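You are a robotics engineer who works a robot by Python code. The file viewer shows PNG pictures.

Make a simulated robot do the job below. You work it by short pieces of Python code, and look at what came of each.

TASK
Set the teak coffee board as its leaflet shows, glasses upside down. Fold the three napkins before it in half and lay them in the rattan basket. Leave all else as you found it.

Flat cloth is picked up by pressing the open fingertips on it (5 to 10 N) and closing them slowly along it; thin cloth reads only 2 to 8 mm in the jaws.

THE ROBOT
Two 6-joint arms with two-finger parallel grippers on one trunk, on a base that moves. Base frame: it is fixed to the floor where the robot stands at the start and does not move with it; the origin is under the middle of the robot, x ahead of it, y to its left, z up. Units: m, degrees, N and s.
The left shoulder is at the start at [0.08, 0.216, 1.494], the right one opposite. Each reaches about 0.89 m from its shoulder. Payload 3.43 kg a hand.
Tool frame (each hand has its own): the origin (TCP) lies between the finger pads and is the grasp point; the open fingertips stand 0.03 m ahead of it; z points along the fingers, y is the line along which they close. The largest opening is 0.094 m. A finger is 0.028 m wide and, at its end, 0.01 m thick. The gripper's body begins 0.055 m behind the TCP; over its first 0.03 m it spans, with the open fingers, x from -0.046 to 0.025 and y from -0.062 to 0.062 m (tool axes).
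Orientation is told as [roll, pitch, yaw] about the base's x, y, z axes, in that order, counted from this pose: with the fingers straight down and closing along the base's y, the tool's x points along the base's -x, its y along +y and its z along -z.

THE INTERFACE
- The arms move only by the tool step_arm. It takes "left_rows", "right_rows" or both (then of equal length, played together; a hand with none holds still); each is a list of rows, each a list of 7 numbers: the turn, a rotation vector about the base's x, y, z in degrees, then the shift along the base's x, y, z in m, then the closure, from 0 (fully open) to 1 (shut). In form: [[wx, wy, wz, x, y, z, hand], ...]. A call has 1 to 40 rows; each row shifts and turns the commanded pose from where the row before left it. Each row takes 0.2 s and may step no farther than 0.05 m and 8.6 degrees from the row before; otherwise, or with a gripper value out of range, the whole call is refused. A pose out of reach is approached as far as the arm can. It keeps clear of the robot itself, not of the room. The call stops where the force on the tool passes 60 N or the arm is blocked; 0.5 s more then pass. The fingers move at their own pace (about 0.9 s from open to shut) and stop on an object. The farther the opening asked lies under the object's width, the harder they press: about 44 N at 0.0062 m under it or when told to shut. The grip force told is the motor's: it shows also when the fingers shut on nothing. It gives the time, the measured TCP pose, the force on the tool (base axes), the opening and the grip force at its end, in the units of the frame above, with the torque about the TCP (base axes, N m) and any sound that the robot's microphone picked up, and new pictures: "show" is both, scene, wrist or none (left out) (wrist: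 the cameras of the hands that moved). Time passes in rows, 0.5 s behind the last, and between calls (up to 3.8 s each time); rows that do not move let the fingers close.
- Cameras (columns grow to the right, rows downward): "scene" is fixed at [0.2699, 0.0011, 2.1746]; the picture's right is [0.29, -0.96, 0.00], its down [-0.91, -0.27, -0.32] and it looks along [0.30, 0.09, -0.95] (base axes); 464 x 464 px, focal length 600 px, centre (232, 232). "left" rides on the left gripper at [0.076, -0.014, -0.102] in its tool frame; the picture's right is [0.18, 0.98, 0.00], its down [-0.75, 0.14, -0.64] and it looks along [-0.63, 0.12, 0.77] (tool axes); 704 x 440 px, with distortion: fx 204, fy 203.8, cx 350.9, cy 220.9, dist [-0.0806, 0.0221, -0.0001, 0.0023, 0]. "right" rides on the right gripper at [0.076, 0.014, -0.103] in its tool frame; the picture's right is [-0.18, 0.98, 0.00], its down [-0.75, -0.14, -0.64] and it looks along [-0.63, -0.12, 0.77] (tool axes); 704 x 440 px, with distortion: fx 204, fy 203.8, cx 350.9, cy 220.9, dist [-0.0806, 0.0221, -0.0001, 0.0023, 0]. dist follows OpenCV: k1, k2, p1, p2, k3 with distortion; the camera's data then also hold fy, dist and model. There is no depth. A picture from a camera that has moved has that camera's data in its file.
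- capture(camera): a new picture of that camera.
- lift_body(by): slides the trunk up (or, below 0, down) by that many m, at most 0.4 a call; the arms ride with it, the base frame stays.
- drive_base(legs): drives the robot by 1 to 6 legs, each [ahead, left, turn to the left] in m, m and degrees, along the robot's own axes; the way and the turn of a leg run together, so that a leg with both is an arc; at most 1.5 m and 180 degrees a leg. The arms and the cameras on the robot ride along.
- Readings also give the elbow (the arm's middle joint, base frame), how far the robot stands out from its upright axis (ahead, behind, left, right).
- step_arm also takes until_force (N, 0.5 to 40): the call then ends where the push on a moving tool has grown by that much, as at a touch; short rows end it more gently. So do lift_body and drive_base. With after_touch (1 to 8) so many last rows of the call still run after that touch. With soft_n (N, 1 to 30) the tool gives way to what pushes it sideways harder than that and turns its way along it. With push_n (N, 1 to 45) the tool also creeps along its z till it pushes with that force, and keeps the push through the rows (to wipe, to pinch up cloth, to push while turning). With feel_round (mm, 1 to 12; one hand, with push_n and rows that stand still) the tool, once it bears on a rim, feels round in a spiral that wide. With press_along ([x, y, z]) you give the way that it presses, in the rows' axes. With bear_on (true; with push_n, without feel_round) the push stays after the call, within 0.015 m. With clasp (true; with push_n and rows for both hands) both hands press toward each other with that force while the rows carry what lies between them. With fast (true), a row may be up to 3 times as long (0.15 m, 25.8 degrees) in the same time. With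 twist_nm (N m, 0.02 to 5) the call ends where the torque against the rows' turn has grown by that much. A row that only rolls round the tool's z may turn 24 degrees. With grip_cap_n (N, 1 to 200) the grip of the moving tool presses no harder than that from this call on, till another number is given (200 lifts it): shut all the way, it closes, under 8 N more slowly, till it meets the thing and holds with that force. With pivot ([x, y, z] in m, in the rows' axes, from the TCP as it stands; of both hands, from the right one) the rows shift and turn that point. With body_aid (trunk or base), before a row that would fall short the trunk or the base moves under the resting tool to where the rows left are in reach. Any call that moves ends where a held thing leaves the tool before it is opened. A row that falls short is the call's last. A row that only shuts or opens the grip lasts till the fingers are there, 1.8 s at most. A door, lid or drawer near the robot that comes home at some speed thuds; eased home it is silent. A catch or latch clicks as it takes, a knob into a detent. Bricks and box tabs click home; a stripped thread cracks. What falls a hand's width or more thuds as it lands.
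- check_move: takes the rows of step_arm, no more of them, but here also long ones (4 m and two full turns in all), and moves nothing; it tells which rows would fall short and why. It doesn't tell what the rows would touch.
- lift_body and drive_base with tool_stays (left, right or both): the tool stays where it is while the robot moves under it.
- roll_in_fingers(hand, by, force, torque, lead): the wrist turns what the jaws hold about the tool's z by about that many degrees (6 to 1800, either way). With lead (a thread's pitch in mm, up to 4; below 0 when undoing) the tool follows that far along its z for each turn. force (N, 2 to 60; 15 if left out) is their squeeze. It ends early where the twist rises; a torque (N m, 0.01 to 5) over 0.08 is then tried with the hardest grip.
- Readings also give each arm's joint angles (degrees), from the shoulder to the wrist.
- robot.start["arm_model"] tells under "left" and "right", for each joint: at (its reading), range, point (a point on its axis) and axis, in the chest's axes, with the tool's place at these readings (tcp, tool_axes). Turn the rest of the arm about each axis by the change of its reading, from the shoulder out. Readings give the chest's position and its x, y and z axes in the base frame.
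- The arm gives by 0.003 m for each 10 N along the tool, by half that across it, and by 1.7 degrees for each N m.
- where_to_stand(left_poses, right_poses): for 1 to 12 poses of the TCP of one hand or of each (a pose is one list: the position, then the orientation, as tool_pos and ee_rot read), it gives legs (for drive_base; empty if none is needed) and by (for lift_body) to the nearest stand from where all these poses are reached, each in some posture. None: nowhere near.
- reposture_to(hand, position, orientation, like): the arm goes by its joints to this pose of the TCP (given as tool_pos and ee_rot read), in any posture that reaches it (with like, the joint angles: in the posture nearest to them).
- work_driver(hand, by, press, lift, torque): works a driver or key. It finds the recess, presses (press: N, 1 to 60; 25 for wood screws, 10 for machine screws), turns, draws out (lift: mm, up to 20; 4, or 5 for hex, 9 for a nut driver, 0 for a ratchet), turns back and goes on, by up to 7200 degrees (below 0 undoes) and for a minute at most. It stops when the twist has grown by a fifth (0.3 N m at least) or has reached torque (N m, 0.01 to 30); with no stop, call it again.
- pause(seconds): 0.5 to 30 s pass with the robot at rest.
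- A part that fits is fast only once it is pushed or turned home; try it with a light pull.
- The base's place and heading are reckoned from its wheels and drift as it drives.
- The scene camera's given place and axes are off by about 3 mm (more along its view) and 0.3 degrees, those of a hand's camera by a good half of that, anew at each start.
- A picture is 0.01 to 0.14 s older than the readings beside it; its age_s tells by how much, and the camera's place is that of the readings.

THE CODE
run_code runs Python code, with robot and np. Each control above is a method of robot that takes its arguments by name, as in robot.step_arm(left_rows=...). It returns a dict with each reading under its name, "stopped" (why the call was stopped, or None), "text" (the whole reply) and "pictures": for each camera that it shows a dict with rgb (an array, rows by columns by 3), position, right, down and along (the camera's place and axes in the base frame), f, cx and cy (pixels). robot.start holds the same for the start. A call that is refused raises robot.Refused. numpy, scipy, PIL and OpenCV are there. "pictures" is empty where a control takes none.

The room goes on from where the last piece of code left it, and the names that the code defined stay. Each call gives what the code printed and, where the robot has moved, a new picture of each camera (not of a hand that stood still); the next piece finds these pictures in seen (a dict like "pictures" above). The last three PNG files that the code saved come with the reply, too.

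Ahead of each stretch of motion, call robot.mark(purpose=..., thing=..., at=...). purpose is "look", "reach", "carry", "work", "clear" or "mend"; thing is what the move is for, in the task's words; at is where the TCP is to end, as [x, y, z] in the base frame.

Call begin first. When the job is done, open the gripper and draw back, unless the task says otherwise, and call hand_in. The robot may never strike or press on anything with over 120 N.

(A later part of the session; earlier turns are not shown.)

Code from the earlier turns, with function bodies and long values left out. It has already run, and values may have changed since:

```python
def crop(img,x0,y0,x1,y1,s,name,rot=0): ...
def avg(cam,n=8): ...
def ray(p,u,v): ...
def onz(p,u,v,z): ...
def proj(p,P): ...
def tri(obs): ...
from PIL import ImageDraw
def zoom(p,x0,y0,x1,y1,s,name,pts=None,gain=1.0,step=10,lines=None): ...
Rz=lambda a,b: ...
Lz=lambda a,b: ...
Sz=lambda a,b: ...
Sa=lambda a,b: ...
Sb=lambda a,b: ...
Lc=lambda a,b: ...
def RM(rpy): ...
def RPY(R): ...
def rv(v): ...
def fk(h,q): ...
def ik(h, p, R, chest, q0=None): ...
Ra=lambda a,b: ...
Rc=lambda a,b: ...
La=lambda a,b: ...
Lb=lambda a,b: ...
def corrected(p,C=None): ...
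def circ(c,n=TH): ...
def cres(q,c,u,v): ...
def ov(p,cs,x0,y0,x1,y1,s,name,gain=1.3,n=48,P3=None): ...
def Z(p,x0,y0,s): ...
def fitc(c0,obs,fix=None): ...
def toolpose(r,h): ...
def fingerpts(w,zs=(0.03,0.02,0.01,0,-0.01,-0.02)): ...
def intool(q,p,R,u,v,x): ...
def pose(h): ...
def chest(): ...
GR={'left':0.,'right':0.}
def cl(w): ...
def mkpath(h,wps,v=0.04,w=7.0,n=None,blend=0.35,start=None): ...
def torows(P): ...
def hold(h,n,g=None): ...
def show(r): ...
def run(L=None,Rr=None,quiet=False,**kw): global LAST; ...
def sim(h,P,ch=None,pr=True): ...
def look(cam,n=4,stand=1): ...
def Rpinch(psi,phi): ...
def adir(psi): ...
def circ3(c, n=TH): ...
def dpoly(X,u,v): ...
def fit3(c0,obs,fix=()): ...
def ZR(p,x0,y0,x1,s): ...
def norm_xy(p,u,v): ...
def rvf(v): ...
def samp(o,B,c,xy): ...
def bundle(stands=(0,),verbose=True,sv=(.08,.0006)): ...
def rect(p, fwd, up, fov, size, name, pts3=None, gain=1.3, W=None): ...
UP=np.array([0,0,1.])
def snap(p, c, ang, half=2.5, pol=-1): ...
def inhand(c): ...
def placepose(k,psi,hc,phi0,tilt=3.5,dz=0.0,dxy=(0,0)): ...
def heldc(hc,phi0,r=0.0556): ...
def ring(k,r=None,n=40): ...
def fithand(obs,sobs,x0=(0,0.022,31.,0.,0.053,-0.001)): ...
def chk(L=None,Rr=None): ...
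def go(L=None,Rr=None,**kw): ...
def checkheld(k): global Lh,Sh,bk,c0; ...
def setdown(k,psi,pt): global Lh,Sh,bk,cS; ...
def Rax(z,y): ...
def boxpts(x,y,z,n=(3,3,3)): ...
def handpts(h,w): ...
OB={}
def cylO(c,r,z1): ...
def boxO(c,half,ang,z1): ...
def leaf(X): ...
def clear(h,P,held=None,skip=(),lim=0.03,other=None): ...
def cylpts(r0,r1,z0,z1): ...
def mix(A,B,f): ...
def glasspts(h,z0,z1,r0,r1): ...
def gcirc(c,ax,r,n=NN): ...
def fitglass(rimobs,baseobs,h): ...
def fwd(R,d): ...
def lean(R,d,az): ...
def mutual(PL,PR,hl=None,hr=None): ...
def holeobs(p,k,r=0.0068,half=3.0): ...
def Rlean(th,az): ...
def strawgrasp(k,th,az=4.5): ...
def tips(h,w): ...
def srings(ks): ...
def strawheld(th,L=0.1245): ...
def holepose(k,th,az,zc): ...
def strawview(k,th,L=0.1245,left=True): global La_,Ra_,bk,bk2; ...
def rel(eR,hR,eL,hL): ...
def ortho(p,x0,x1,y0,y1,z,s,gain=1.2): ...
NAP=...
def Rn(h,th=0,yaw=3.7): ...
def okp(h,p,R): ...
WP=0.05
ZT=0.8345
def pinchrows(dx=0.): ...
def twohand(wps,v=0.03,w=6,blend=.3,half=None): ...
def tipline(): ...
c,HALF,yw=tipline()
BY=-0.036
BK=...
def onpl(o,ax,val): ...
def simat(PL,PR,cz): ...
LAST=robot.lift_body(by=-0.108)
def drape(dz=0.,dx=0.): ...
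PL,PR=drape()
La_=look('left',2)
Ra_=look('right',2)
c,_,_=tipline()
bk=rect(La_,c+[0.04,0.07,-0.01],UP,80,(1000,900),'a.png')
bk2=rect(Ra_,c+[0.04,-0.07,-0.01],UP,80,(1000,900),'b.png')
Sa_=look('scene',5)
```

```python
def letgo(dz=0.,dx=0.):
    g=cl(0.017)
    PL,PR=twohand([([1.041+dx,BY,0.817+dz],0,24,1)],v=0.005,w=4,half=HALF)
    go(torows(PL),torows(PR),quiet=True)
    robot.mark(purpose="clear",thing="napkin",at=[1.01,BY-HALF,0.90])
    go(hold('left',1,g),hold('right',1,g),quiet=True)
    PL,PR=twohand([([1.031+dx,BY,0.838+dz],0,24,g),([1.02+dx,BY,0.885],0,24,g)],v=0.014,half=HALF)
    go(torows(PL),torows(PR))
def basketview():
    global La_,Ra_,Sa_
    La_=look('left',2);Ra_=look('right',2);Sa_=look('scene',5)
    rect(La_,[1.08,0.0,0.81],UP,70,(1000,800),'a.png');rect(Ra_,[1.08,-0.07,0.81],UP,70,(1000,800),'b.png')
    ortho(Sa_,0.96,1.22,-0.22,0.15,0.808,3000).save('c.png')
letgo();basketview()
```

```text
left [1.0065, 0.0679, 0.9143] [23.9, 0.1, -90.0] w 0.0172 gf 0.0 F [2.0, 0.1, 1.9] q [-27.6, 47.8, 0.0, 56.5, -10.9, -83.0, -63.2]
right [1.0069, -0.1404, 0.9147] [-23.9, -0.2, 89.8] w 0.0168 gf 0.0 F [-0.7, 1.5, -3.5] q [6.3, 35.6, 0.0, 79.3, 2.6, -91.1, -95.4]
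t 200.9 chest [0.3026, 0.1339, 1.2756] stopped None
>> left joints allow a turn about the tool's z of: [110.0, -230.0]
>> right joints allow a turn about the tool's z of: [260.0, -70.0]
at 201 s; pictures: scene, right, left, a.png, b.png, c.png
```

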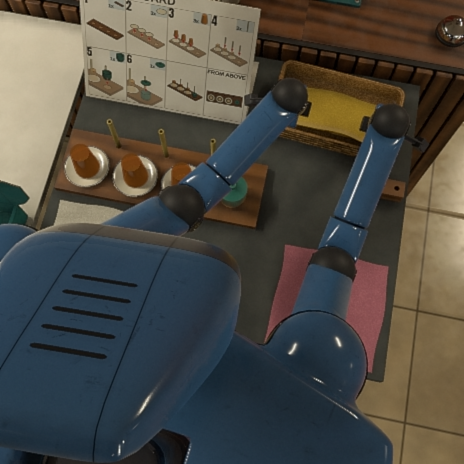

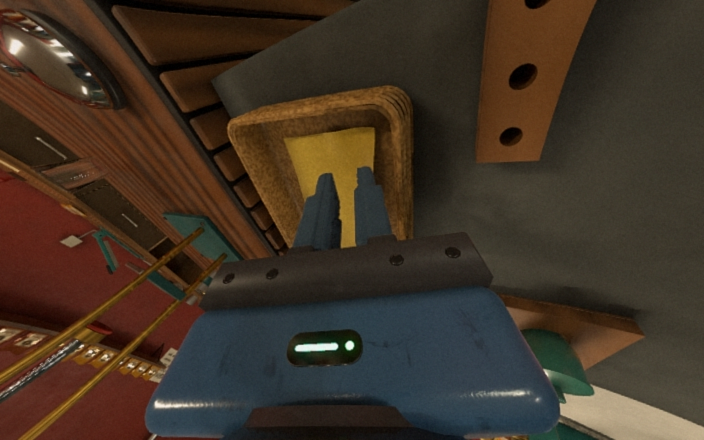

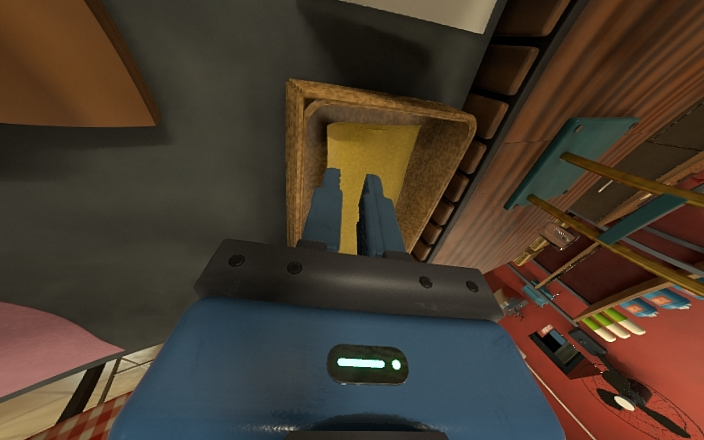

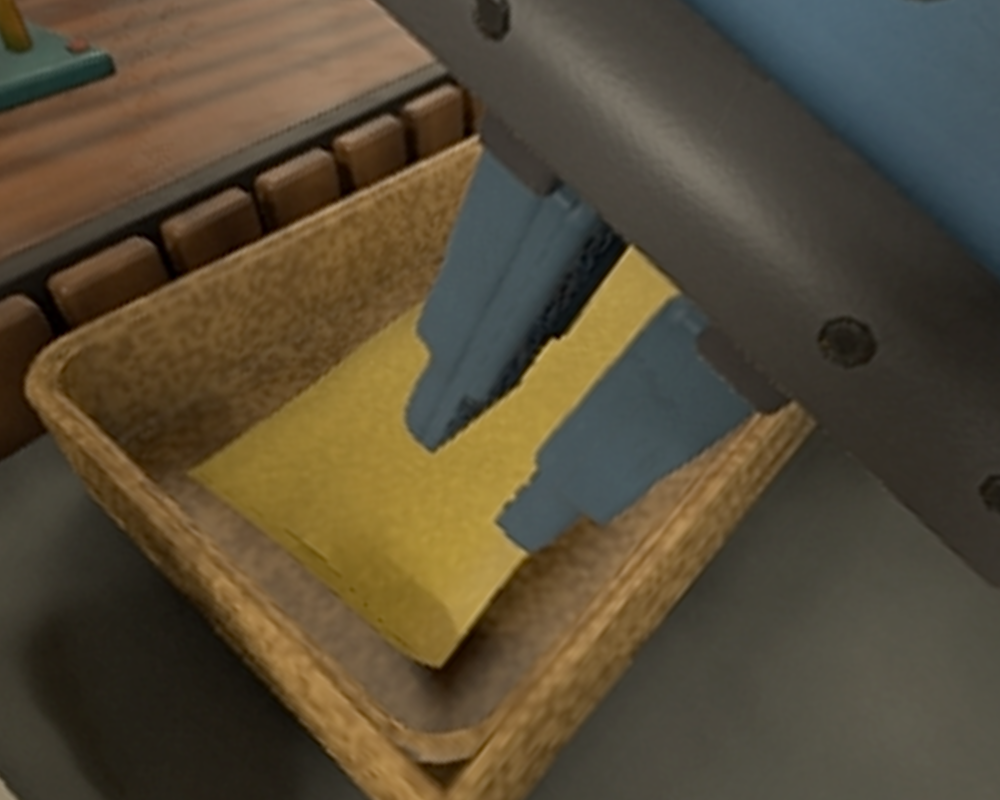

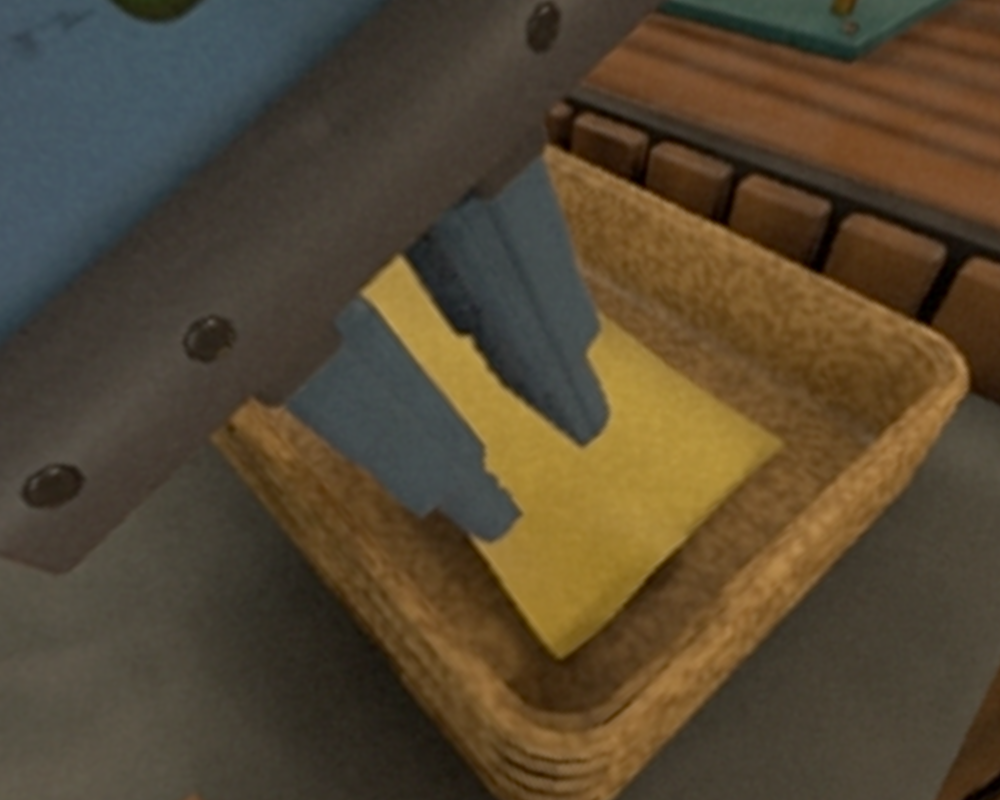

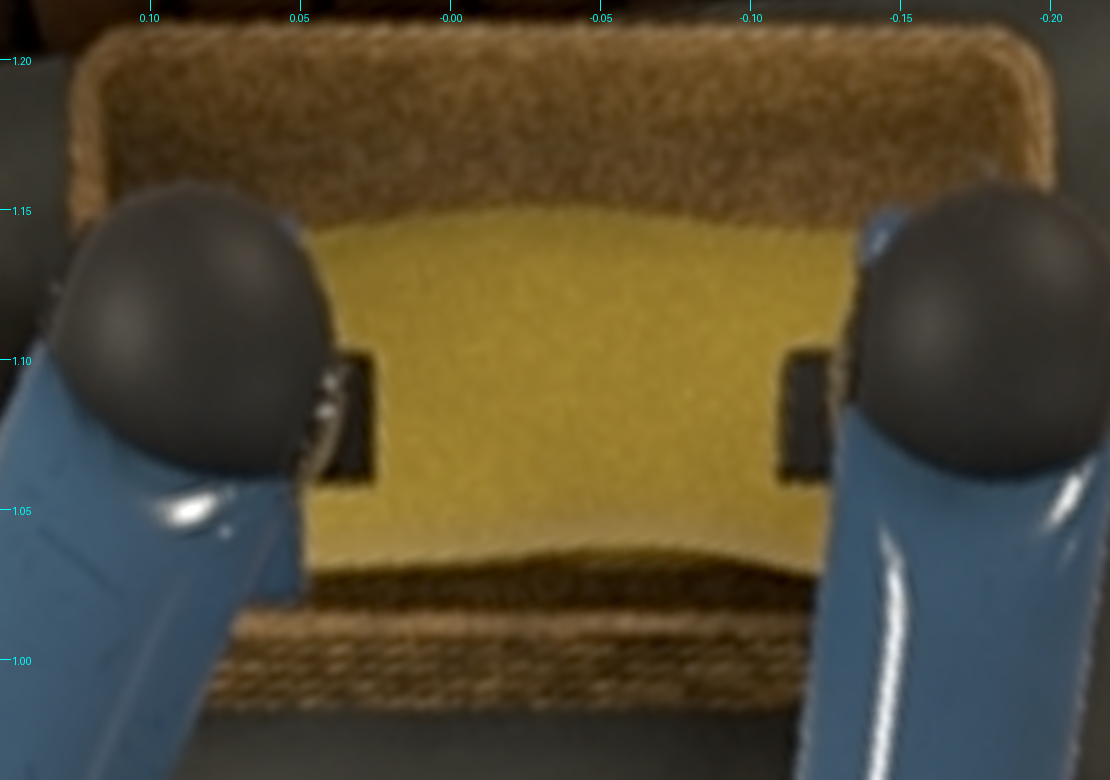

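```python
def okn(k,back,left=0.):
    out=[]
    for dx,z,th in((0,.829,0),(0,.86,3),(0.01,0.92,18),(0.04,.97,32)):
        r=robot.where_to_stand(**{h+'_poses':[[*map(float,np.r_[xy+[dx+back,-left],z]),*map(float,RPY(Rn(h,th)))]] for h,xy in zip(('left','right'),NAP[k])})
        out.append('ok' if r['legs']==[] and abs(r['by'])<1e-6 else r['text'].replace('\n',' '))
    print(k,back,left,out)
for b in(0.08,0.12,0.16): okn('pink',b)
for b in(0.18,0.22,0.26): okn('white',b)
```

```text
pink 0.08 0.0 ['legs: [[0.0, -0.075, 0.0]] by: 0.1', 'legs: [[0.0, -0.075, 0.0]] by: 0.1', 'legs: [[0.0, -0.075, 0.0]] by: 0.1', 'legs: [[0.0, -0.075, 0.0]] by: 0.0']
pink 0.12 0.0 ['legs: [[-0.075, -0.15, 0.0]] by: 0.0', 'legs: [[0.0, -0.075, 0.0]] by: 0.1', 'legs: [[-0.075, -0.075, 0.0]] by: 0.0', 'legs: [[0.0, -0.075, 0.0]] by: 0.0']
pink 0.16 0.0 ['legs: [[-0.075, -0.15, 0.0]] by: 0.0', 'legs: [[-0.075, -0.15, 0.0]] by: 0.0', 'legs: [[-0.075, -0.075, 0.0]] by: 0.0', 'legs: [[0.0, -0.075, 0.0]] by: 0.0']
white 0.18 0.0 ['legs: [[0.0, 0.0, 15.0]] by: 0.1', 'legs: [[0.0, 0.0, 15.0]] by: 0.1', 'legs: [[-0.15, 0.15, 0.0], [0.0, 0.0, 15.0]] by: 0.0', 'legs: [[0.0, 0.0, 15.0]] by: 0.2']
white 0.22 0.0 ['legs: [[0.0, 0.0, 15.0]] by: 0.1', 'legs: [[0.0, 0.0, 15.0]] by: 0.1', 'legs: [[-0.075, 0.075, 0.0], [0.0, 0.0, 30.0]] by: 0.0', 'legs: [[-0.075, 0.0, 0.0], [0.0, 0.0, 30.0]] by: 0.0']
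white 0.26 0.0 ['legs: None by: None', 'legs: [[0.0, 0.0, 15.0]] by: 0.1', 'legs: [[-0.075, 0.075, 0.0], [0.0, 0.0, 30.0]] by: 0.0', 'legs: [[-0.075, 0.075, 0.0], [0.0, 0.0, 30.0]] by: 0.0']
at 201 s; pictures: scene
```

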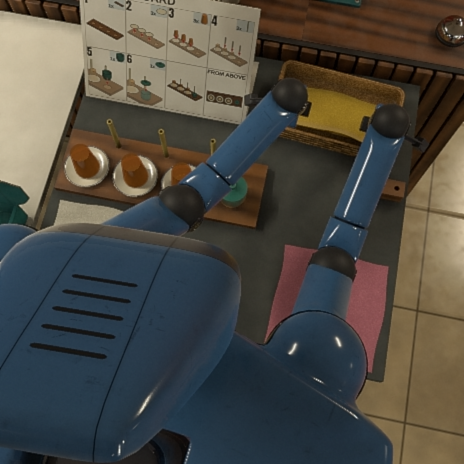

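```python
def emul(k,bx,by,hd,cz):
    ch=chest();Q=rv([0,0,-hd]);out=[]
    T=lambda p,R:(Q@(p-np.array([bx,by,cz]))+ch[:3],Q@R,0.5)
    rows={}
    for h,xy in zip(('left','right'),NAP[k]):
        P=[(*pose(h),0.5)]+[T(np.r_[xy+[dx,0],z],Rn(h,th)) for dx,z,th in((0.04,.97,32),(0.01,0.92,18),(0,.86,3),(0,.829,0))]
        rows[h+'_rows']=torows(P)
    print(k,bx,by,hd,cz,robot.check_move(**rows)['text'][:230].replace('\n',' | '))
for cz in(1.2756,1.3836):
    for b in((0.20,0.134,0),(0.15,0.134,0),(0.15,0.05,0),(0.22,0.12,-12),(0.15,0.134,-20)): emul('pink',*b,cz)
    for b in((0.10,0.134,0),(0.12,0.25,0),(0.18,0.15,20),(0.12,0.2,15)): emul('white',*b,cz)
```

```text
pink 0.2 0.134 0 1.2756 left hand would fall short: row 1, 2 (row 1: the arm would meet the robot's body; short by 0.008 m and 0.0 degrees; the last pose is in reach with the trunk moved by 0.1 m; with body_aid the robot looks for a place from which the 
pink 0.15 0.134 0 1.2756 right hand would fall short: row 2, 3, 4 (row 2: joint 5 at its end (1 is at the shoulder); short by 0.009 m and 3.0 degrees; the last pose is in reach with the trunk moved by 0.05 m; with body_aid the robot looks for a place from
pink 0.15 0.05 0 1.2756 right hand would fall short: row 2, 3, 4 (row 2: joint 5 at its end (1 is at the shoulder); short by 0.009 m and 3.0 degrees; the last pose is in reach with the trunk moved by 0.05 m; with body_aid the robot looks for a place from
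pink 0.22 0.12 -12 1.2756 left hand would fall short: row 1, 2, 3, 4 (row 1: joint 5 at its end (1 is at the shoulder); short by 0.011 m and 1.0 degrees; another posture of the arm reaches the last pose; with body_aid the robot looks for a place from which
pink 0.15 0.134 -20 1.2756 left hand would fall short: row 2, 3 (row 2: joint 5 at its end (1 is at the shoulder); short by 0.028 m and 7.0 degrees; another posture of the arm reaches the last pose; with body_aid the robot looks for a place from which the r
white 0.1 0.134 0 1.2756 left hand would fall short: row 3, 4 (row 3: joint 5 at its end (1 is at the shoulder); short by 0.059 m and 16.0 degrees; the last pose is in reach with the trunk moved by 0.05 m; with body_aid the robot looks for a place from wh
white 0.12 0.25 0 1.2756 left hand would fall short: row 2, 3, 4 (row 2: joint 5 at its end (1 is at the shoulder); short by 0.008 m and 3.0 degrees; the last pose is in reach with the trunk moved by 0.05 m; with body_aid the robot looks for a place from 
white 0.18 0.15 20 1.2756 left hand would fall short: row 2, 3, 4 (row 2: joint 5 at its end (1 is at the shoulder); short by 0.005 m and 2.0 degrees; the last pose is in reach with the trunk moved by 0.05 m; with body_aid the robot looks for a place from 
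white 0.12 0.2 15 1.2756 left hand would fall short: row 3 (row 3: joint 5 at its end (1 is at the shoulder); short by 0.046 m and 12.0 degrees; another posture of the arm reaches the last pose; with body_aid the robot looks for a place from which the row
pink 0.2 0.134 0 1.3836 left hand would fall short: row 1, 2 (row 1: the arm would meet the robot's body; short by 0.008 m and 0.0 degrees; another posture of the arm reaches the last pose; with body_aid the robot looks for a place from which the rows ar
pink 0.15 0.134 0 1.3836 every row is in reach
pink 0.15 0.05 0 1.3836 every row is in reach
pink 0.22 0.12 -12 1.3836 every row is in reach
pink 0.15 0.134 -20 1.3836 every row is in reach
white 0.1 0.134 0 1.3836 every row is in reach
white 0.12 0.25 0 1.3836 every row is in reach
white 0.18 0.15 20 1.3836 every row is in reach
white 0.12 0.2 15 1.3836 every row is in reach
at 201 s; pictures: scene
```

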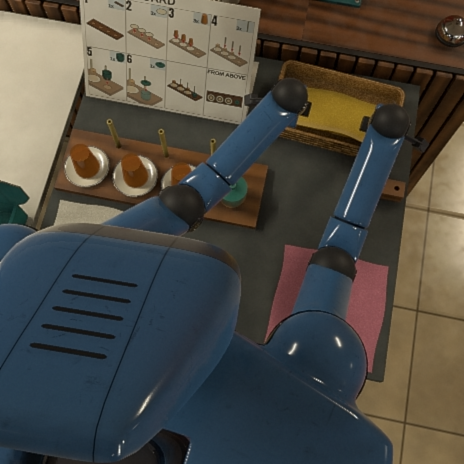

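```python
import inspect
print(LAST['text'])
print(OB.keys())
print(NAP)
r=robot.capture(camera='scene')
from PIL import Image
Image.fromarray(r['pictures']['scene']['rgb']).resize((928,928),Image.LANCZOS).save('sc.png')
```

```text
time_s: 200.9
left_tool_pos: [1.0065, 0.0679, 0.9143]
left_ee_rot: [23.9, 0.1, -90.0]
left_wrist_force: [2.0, 0.1, 1.9]
left_moment: [0.22, 0.38, -0.23]
left_width: 0.0172
left_gripper_force: 0.0
left_joint angles: [-27.6, 47.8, 0.0, 56.5, -10.9, -83.0, -63.2]
left_elbow: [0.642, 0.214, 1.06]
right_tool_pos: [1.0069, -0.1404, 0.9147]
right_ee_rot: [-23.9, -0.2, 89.8]
right_wrist_force: [-0.7, 1.5, -3.5]
right_moment: [-0.23, -0.37, -0.07]
right_width: 0.0168
right_gripper_force: 0.0
right_joint angles: [6.3, 35.6, 0.0, 79.3, 2.6, -91.1, -95.4]
right_elbow: [0.622, -0.108, 1.002]
left joints allow a turn about the tool's z of: [110.0, -230.0]
right joints allow a turn about the tool's z of: [260.0, -70.0]
trunk travel left (down, up): [-0.607, 0.233]
robot x, y, heading: [0.3005, 0.1355, -0.2]
stands out: [0.73, 0.39, 0.36, 0.38]
chest position: [0.3026, 0.1339, 1.2756]
chest axes: [[1.0, 0.0006, -0.0003], [-0.0006, 1.0, 0.0001], [0.0003, -0.0001, 1.0]]
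dict_keys(['table', 'board', 'sr1', 'sr2', 'sr3', 'block', 'basket', 'leaflet', 'g1', 'g2', 'g3', 't1', 't2', 't3', 'bowl'])
{'white': (array([0.5485, 0.52  ]), array([0.5615, 0.31  ])), 'yellow': (array([0.5715, 0.241 ]), array([0.5855, 0.032 ])), 'pink': (array([ 0.595, -0.037]), array([ 0.6085, -0.247 ]))}
at 201 s; pictures: sc.png
```

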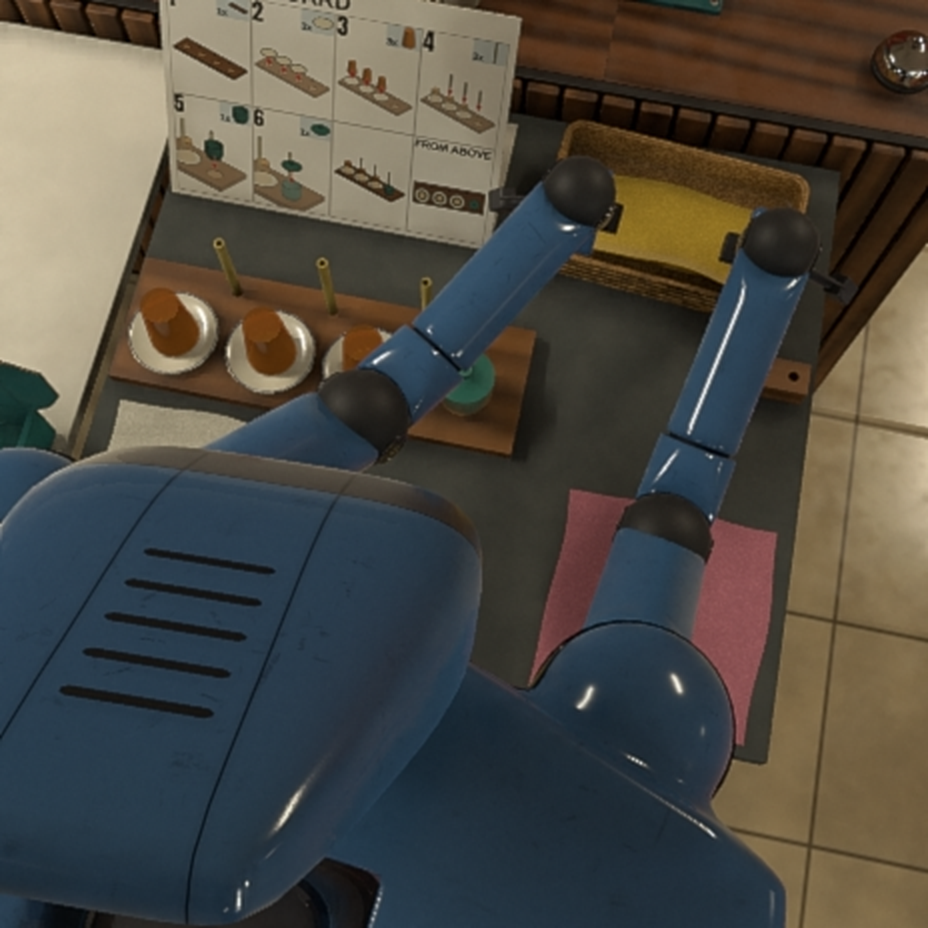

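```python
robot.mark(purpose="reach",thing="pink napkin",at=[0.6085,-0.247,0.8345])
LAST=robot.lift_body(by=0.108)
print(LAST['stopped'])
LAST=robot.drive_base(legs=[[-0.15,0,0]])
print(LAST['text'])
print(WP,ZT,BY,HALF,GR)
```

```text
None
time_s: 204.8
left_tool_pos: [0.8566, 0.0678, 1.0227]
left_ee_rot: [24.2, 0.0, -90.0]
left_wrist_force: [1.7, -0.1, 0.7]
left_moment: [0.12, 0.22, 0.13]
left_width: 0.0172
left_gripper_force: 0.0
left_joint angles: [-27.6, 47.5, 0.0, 57.0, -11.0, -83.0, -63.2]
left_elbow: [0.492, 0.214, 1.166]
right_tool_pos: [0.8573, -0.1406, 1.0234]
right_ee_rot: [-23.9, -0.1, 89.9]
right_wrist_force: [-0.6, -0.2, -1.7]
right_moment: [0.12, -0.14, 0.0]
right_width: 0.0168
right_gripper_force: 0.0
right_joint angles: [6.3, 35.6, 0.0, 79.4, 2.6, -91.3, -95.5]
right_elbow: [0.473, -0.108, 1.11]
trunk travel left (down, up): [-0.715, 0.125]
robot x, y, heading: [0.1525, 0.1385, -0.2]
stands out: [0.73, 0.34, 0.36, 0.38]
chest position: [0.1529, 0.1337, 1.3832]
chest axes: [[1.0, 0.0008, 0.0003], [-0.0008, 1.0, 0.0001], [-0.0003, -0.0001, 1.0]]
0.05 0.8345 -0.036 0.10422771964339021 {'left': 0.8191489361702128, 'right': 0.8191489361702128}
at 205 s; pictures: scene, right, left
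```

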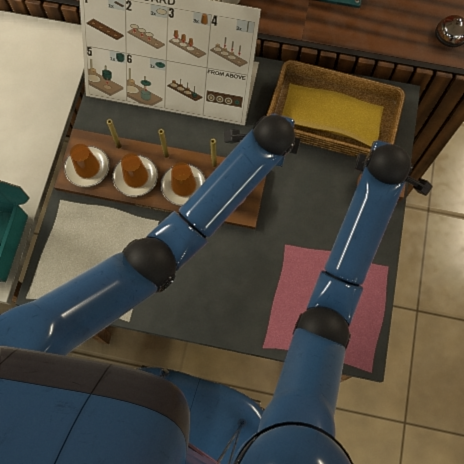

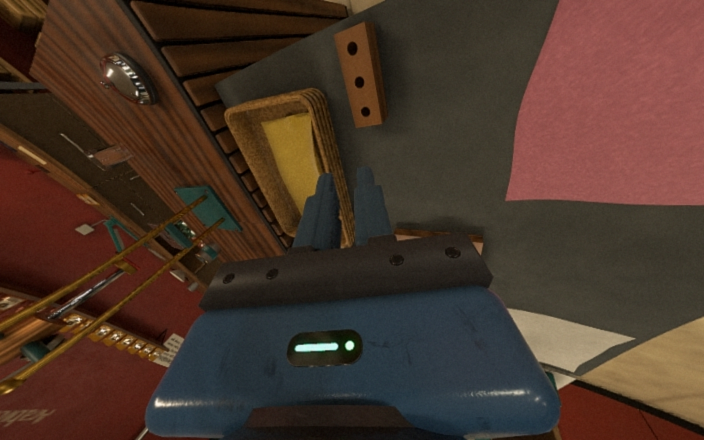

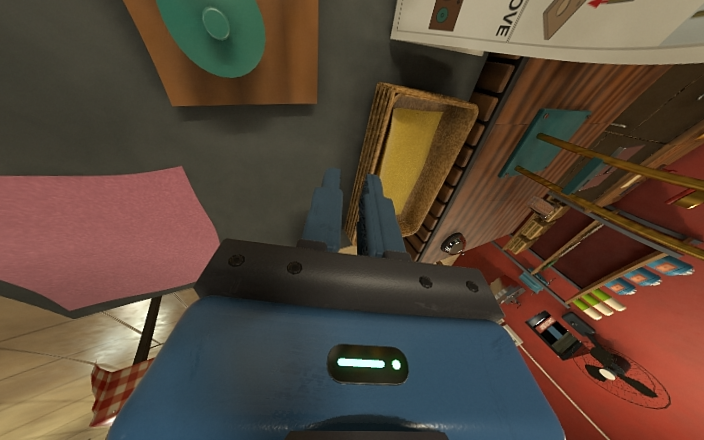

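```python
L_=look('left',2);R_=look('right',2);S_=look('scene',5)
ims=[]
for p in (L_,R_,S_):
    im=ortho(p,0.44,0.76,-0.31,0.03,0.799,1500);d=ImageDraw.Draw(im)
    for xy in NAP['pink']:
        u=(0.03-xy[1])*1500;v=(0.76-xy[0])*1500;d.ellipse([u-3,v-3,u+3,v+3],outline=(0,255,0))
    ims.append(im)
W=Image.new('RGB',(sum(i.width for i in ims),ims[0].height));x=0
for i in ims: W.paste(i,(x,0));x+=i.width
W.save('a.png')
PP={}
for h,xy in zip(('left','right'),NAP['pink']):
    PP[h]=[(np.r_[xy+[0.05,0],0.96],Rn(h,18),cl(WP)),(np.r_[xy+[0.004,0],0.875],Rn(h,3),cl(WP)),(np.r_[xy,ZT],Rn(h,0),cl(WP))]
n=max(len(mkpath(h,PP[h],v=0.035))-1 for h in PP)
PL,PR=[mkpath(h,PP[h],v=0.035,n=n) for h in('left','right')]
sim('left',PL);sim('right',PR);clear('left',PL);clear('right',PR);mutual(PL,PR)
print(robot.check_move(left_rows=torows(PL),right_rows=torows(PR))['text'][:600])
```

```text
left 13 rows; err 0.0 elbow z 1.083 max dq 6 end q [-47.  30.  58.   0. -88. -39.] min [-48.  29.  57. -14. -97. -63.] max [-28.  48.  78.   0. -83. -39.]
right 13 rows; err 0.0 elbow z 1.03 max dq 5 end q [  24.    9.   90.   -0.  -98. -117.] min [   6.    8.   79.   -0. -103. -117.] max [ 25.  36. 106.   8. -91. -95.]
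left {'table': (0.005, 13)}
right {'table': (0.005, 13)}
mutual [0.115 0.115 0.115 0.116 0.116 0.116 0.117 0.117 0.117 0.117 0.116 0.116 0.116 0.116]
every row is in reach
at 205 s; pictures: scene, a.png
```

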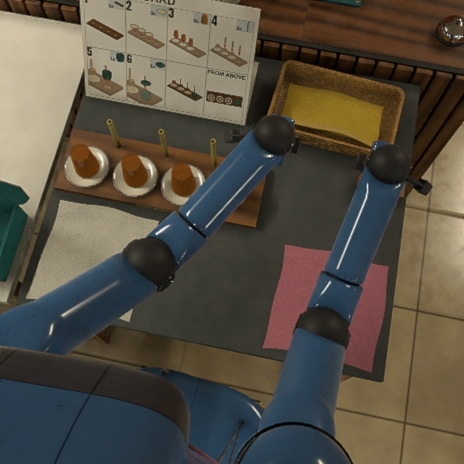

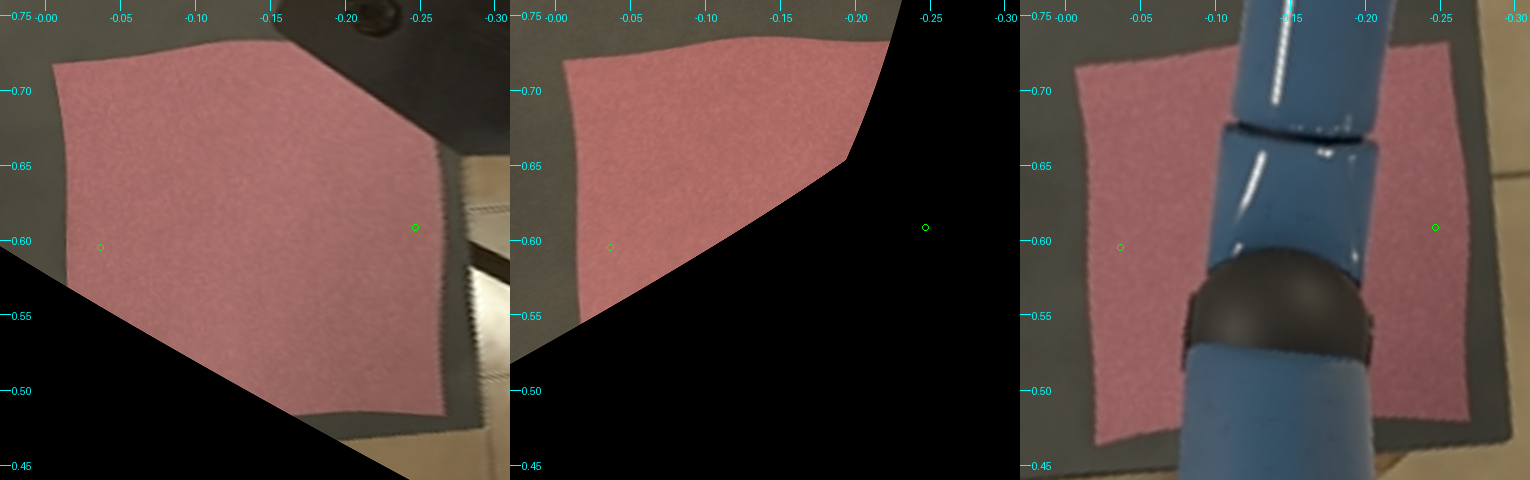

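```python
robot.mark(purpose="reach",thing="pink napkin",at=[0.6085,-0.247,ZT])
go(torows(PL),torows(PR))
```

```text
left [0.5958, -0.0368, 0.8342] [-0.2, 0.0, -86.1] w 0.0498 gf 0.0 F [0.2, -0.3, 0.1] q [-46.8, 30.2, 0.0, 57.6, 0.2, -87.9, -39.4]
right [0.6089, -0.2467, 0.8344] [0.0, 0.0, 93.7] w 0.0498 gf 0.0 F [1.6, 2.0, -1.3] q [23.8, 8.5, 0.0, 89.8, 0.0, -98.3, -117.4]
t 208.1 chest [0.1536, 0.1338, 1.3832] stopped None
>> left joints allow a turn about the tool's z of: [130.0, -210.0]
>> right joints allow a turn about the tool's z of: [290.0, -50.0]
at 208 s; pictures: scene, right, left
```

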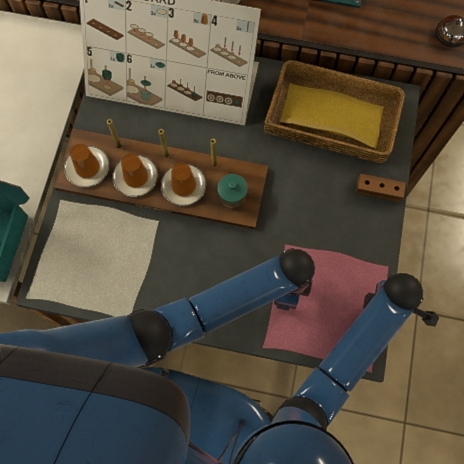

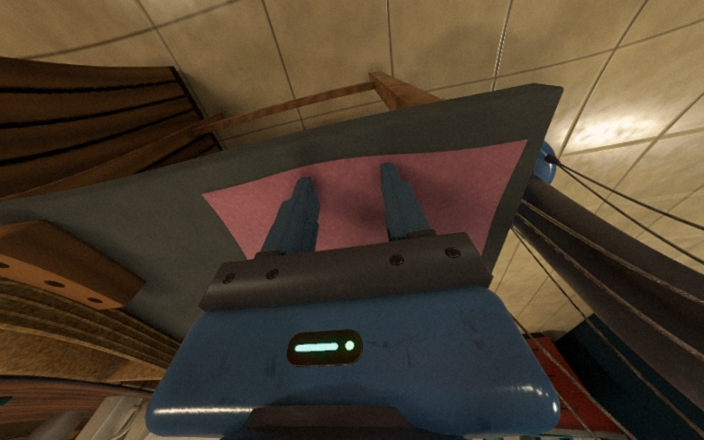

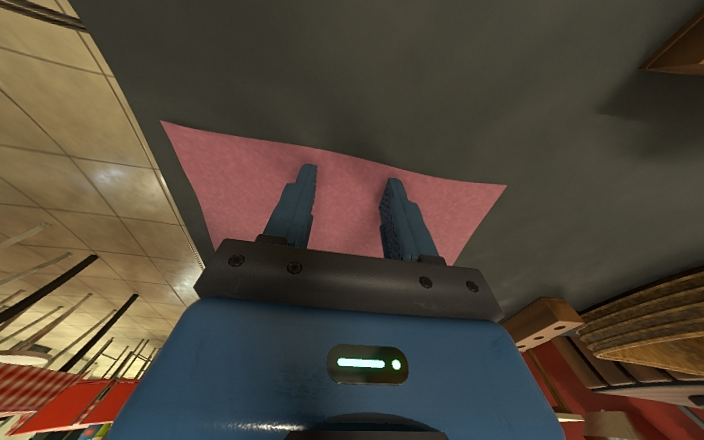

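```python
robot.mark(purpose="work",thing="pink napkin",at=[0.6085,-0.247,0.828])
run(pinchrows(),pinchrows(),push_n=8)
print(tipline())
```

```text
left [0.5953, -0.0374, 0.8311] [0.3, -0.3, -86.1] w 0.0023 gf 8.8 F [0.8, -1.3, 7.9] q [-46.9, 30.2, 0.0, 56.8, 0.0, -86.7, -39.2]
right [0.6073, -0.2466, 0.8314] [-0.1, 0.3, 93.6] w 0.0043 gf 5.6 F [-3.1, 0.3, 8.4] q [23.8, 8.4, 0.0, 89.2, -0.2, -97.5, -117.4]
t 217.0 chest [0.1517, 0.1347, 1.3832] stopped None
>> left joints allow a turn about the tool's z of: [130.0, -210.0]
>> right joints allow a turn about the tool's z of: [290.0, -50.0]
(array([ 0.6014, -0.1422,  0.7993]), np.float64(0.10477281728394555), np.float64(3.252187720729514))
at 217 s; pictures: scene, right, left
```

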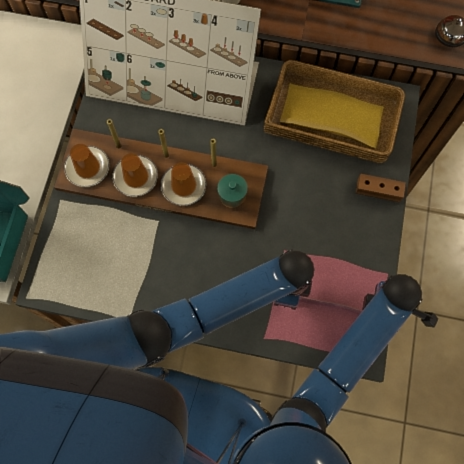

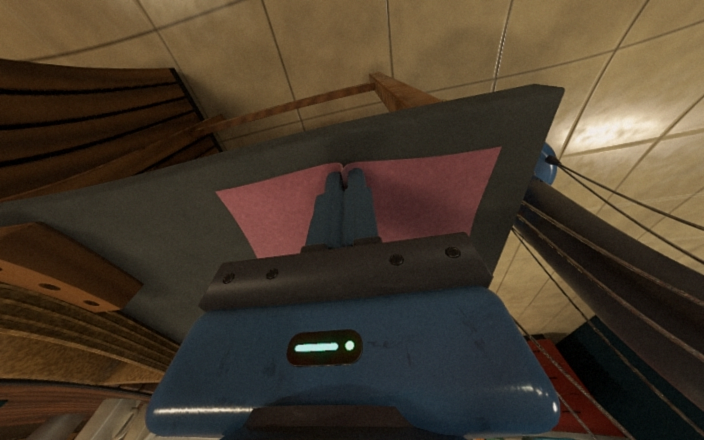

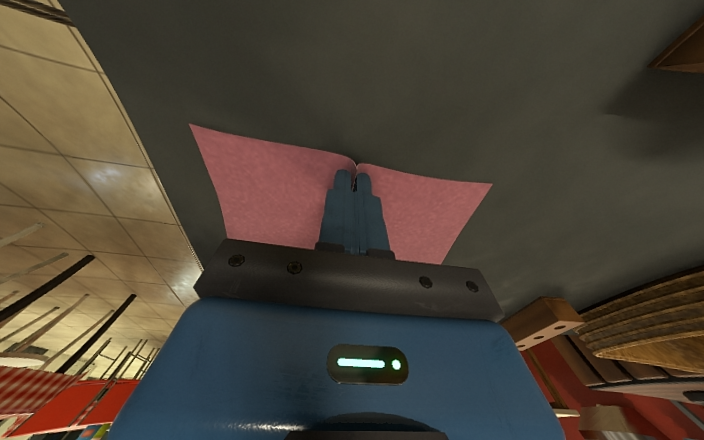

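```python
c,HALF,yw=tipline()
PL,PR=twohand([(c+[0.004,0,0.06],3.3,0,1),(c+[0.03,0.015,0.135],3,14,1)],v=0.02,half=HALF)
sim('left',PL);sim('right',PR)
robot.mark(purpose="work",thing="pink napkin",at=[float(x) for x in PR[-1][0]])
go(torows(PL),torows(PR))
```

```text
left 9 rows; err 0.0 elbow z 1.077 max dq 5 end q [ -48.   27.   85.  -11. -103.  -42.] min [ -48.   27.   57.  -11. -103.  -42.] max [-47.  30.  85.  -0. -87. -39.]
right 9 rows; err 0.0 elbow z 1.03 max dq 4 end q [  24.    9.  113.    7. -109. -114.] min [  24.    9.   89.   -0. -109. -117.] max [  24.   10.  113.    7.  -97. -114.]
left [0.6181, -0.0224, 0.9606] [13.8, 0.2, -87.0] w 0.0023 gf 8.4 F [-0.1, -0.3, 0.6] q [-48.2, 26.5, 0.0, 85.4, -11.1, -103.1, -42.2]
right [0.6303, -0.2321, 0.9609] [-13.9, -0.2, 93.2] w 0.002 gf 43.8 F [-0.8, 1.4, -3.3] q [23.9, 8.1, 0.0, 112.6, 6.8, -108.2, -114.2]
t 219.3 chest [0.1538, 0.1337, 1.3831] stopped None
>> left joints allow a turn about the tool's z of: [130.0, -210.0]
>> right joints allow a turn about the tool's z of: [280.0, -50.0]
at 220 s; pictures: scene, right, left
```

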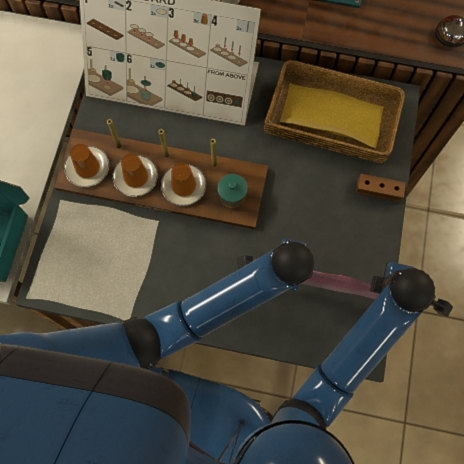

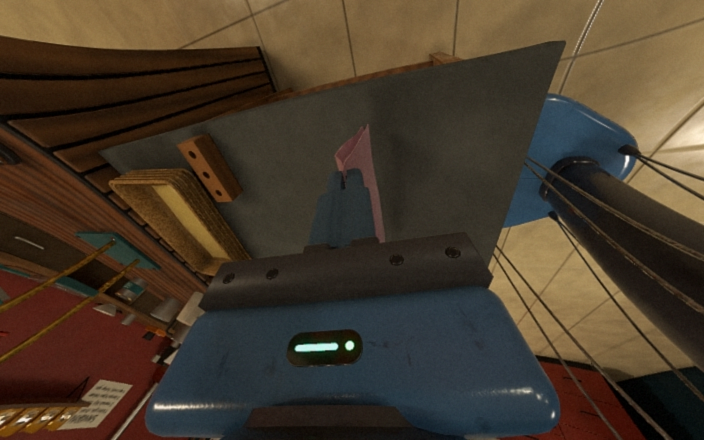

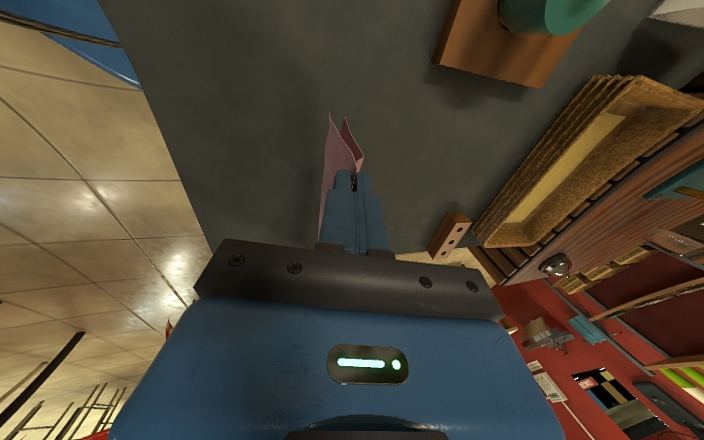

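```python
PL,PR=twohand([([0.76,BY-0.03,0.995],1,38,1),([0.995,BY,1.03],0,62,1)],v=0.032,half=HALF)
sim('left',PL);sim('right',PR);clear('left',PL,lim=0.06);clear('right',PR,lim=0.06)
robot.mark(purpose="carry",thing="pink napkin",at=[1.117,BY-HALF,1.045])
r=go(torows(PL),torows(PR))
if not r['stopped']:
    LAST=robot.drive_base(legs=[[0.15,0,0]]);show(LAST)
    print(tipline())
    L_=look('left',2);R_=look('right',2);S_=look('scene',5)
    rect(L_,[1.09,0.0,0.85],UP,70,(900,700),'a.png',BK);rect(R_,[1.09,-0.07,0.85],UP,70,(900,700),'b.png',BK)
```

```text
left 14 rows; err 0.0 elbow z 1.073 max dq 9 end q [-27.  50.  39. -41. -38. -42.] min [ -48.   26.   39.  -41. -103.  -55.] max [-27.  50.  90. -11. -38. -42.]
right 14 rows; err 0.0 elbow z 1.03 max dq 7 end q [  6.  35.  68.   8. -41. -99.] min [   6.    8.   68.    7. -108. -114.] max [ 24.  35. 114.   9. -41. -99.]
left {}
right {}
left [0.9674, 0.0684, 1.0453] [61.8, 0.4, -89.9] w 0.0023 gf 9.0 F [1.3, -0.1, 2.4] q [-27.1, 50.7, 0.0, 38.8, -41.0, -38.1, -42.3]
right [0.9669, -0.1402, 1.0447] [-61.9, -0.4, 90.0] w 0.002 gf 44.5 F [-0.6, 1.4, -3.2] q [6.1, 34.8, 0.0, 68.0, 8.4, -41.4, -98.9]
t 223.8 chest [0.1537, 0.1336, 1.3832] stopped None
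>> left joints allow a turn about the tool's z of: [130.0, -210.0]
>> right joints allow a turn about the tool's z of: [270.0, -70.0]
left [1.1177, 0.0694, 1.0456] [61.8, 0.4, -89.8] w 0.0023 gf 9.0 F [0.8, 0.0, 2.1] q [-27.1, 50.7, 0.0, 38.8, -41.0, -38.2, -42.3]
right [1.1173, -0.1391, 1.0452] [-61.9, -0.4, 90.0] w 0.002 gf 43.6 F [-0.2, 1.1, -2.6] q [6.2, 34.8, 0.0, 68.0, 8.4, -41.4, -98.9]
t 226.5 chest [0.304, 0.1345, 1.3832] stopped None
(array([ 1.1457, -0.0347,  1.0303]), np.float64(0.10429970703150371), np.float64(-0.10248204724929098))
at 228 s; pictures: scene, right, left, a.png, b.png
```

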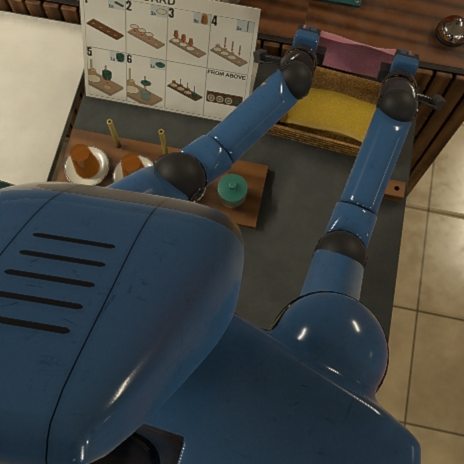

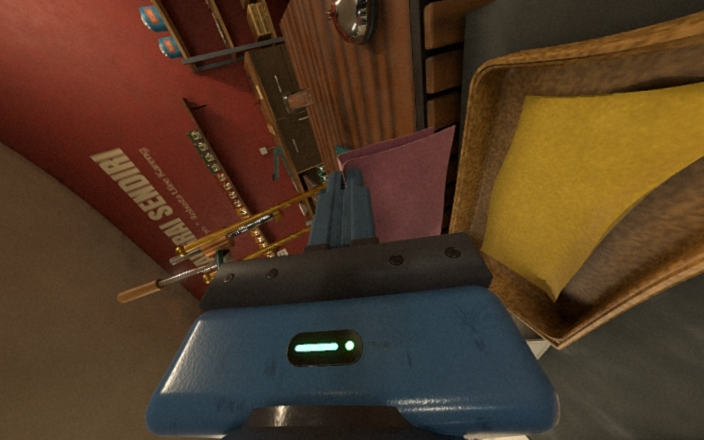

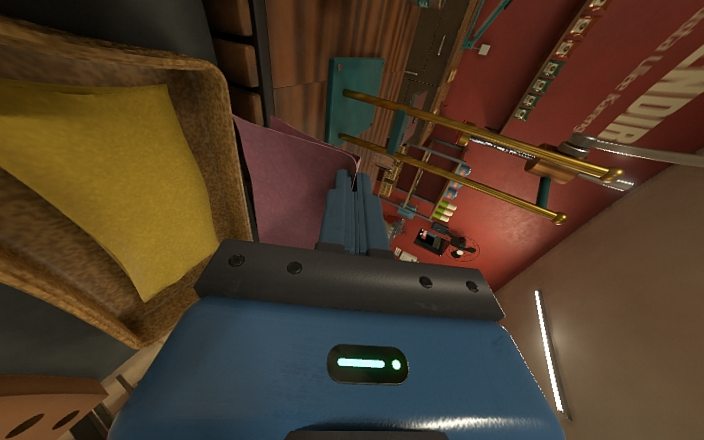

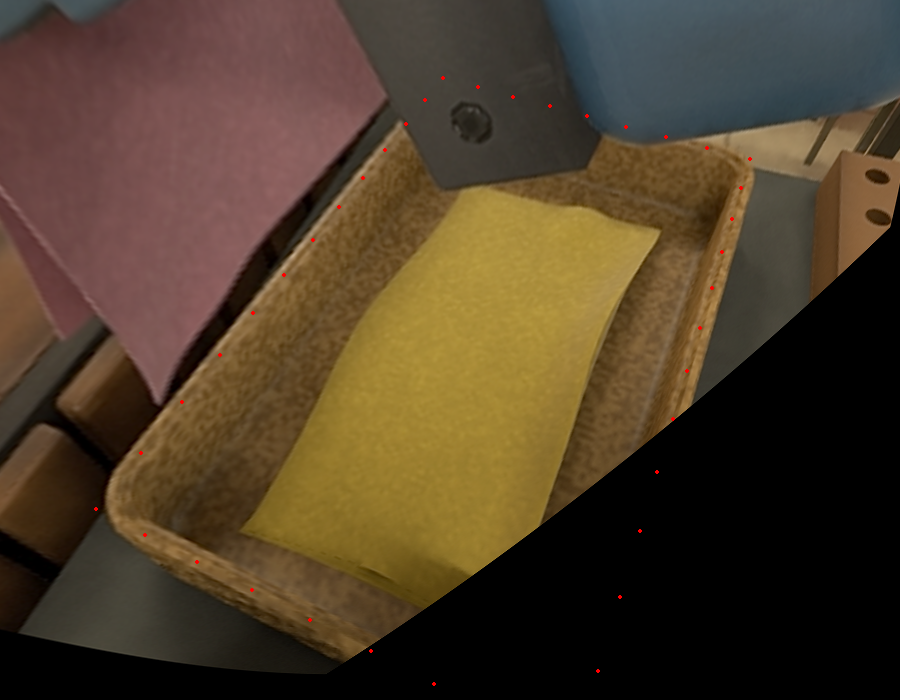

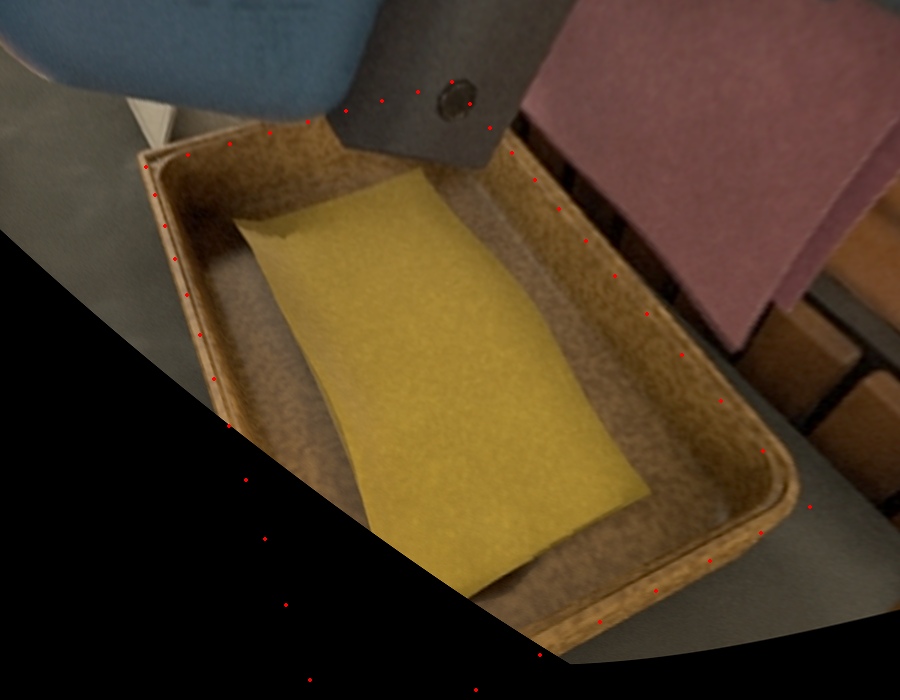

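```python
robot.mark(purpose="carry",thing="pink napkin",at=[1.117,BY-HALF,0.94])
LAST=robot.lift_body(by=-0.105);show(LAST)
print(tipline())
L_=look('left',2);R_=look('right',2)
rect(L_,[1.09,0.02,0.83],UP,80,(900,700),'a.png',BK);rect(R_,[1.09,-0.09,0.83],UP,80,(900,700),'b.png',BK)
```

```text
left [1.1187, 0.0699, 0.9411] [61.8, 0.4, -89.8] w 0.0023 gf 9.0 F [2.2, -0.4, 2.5] q [-27.0, 50.7, 0.0, 39.0, -40.8, -38.3, -42.5]
right [1.1184, -0.1391, 0.9403] [-61.9, -0.4, 90.0] w 0.002 gf 43.7 F [-0.1, 0.6, -2.8] q [6.2, 34.9, 0.0, 68.0, 8.4, -41.5, -98.9]
t 230.2 chest [0.3047, 0.1347, 1.278] stopped None
(array([ 1.1468, -0.0344,  0.9256]), np.float64(0.10455015580615548), np.float64(-0.07483576005373238))
at 230 s; pictures: scene, right, left, a.png, b.png
```

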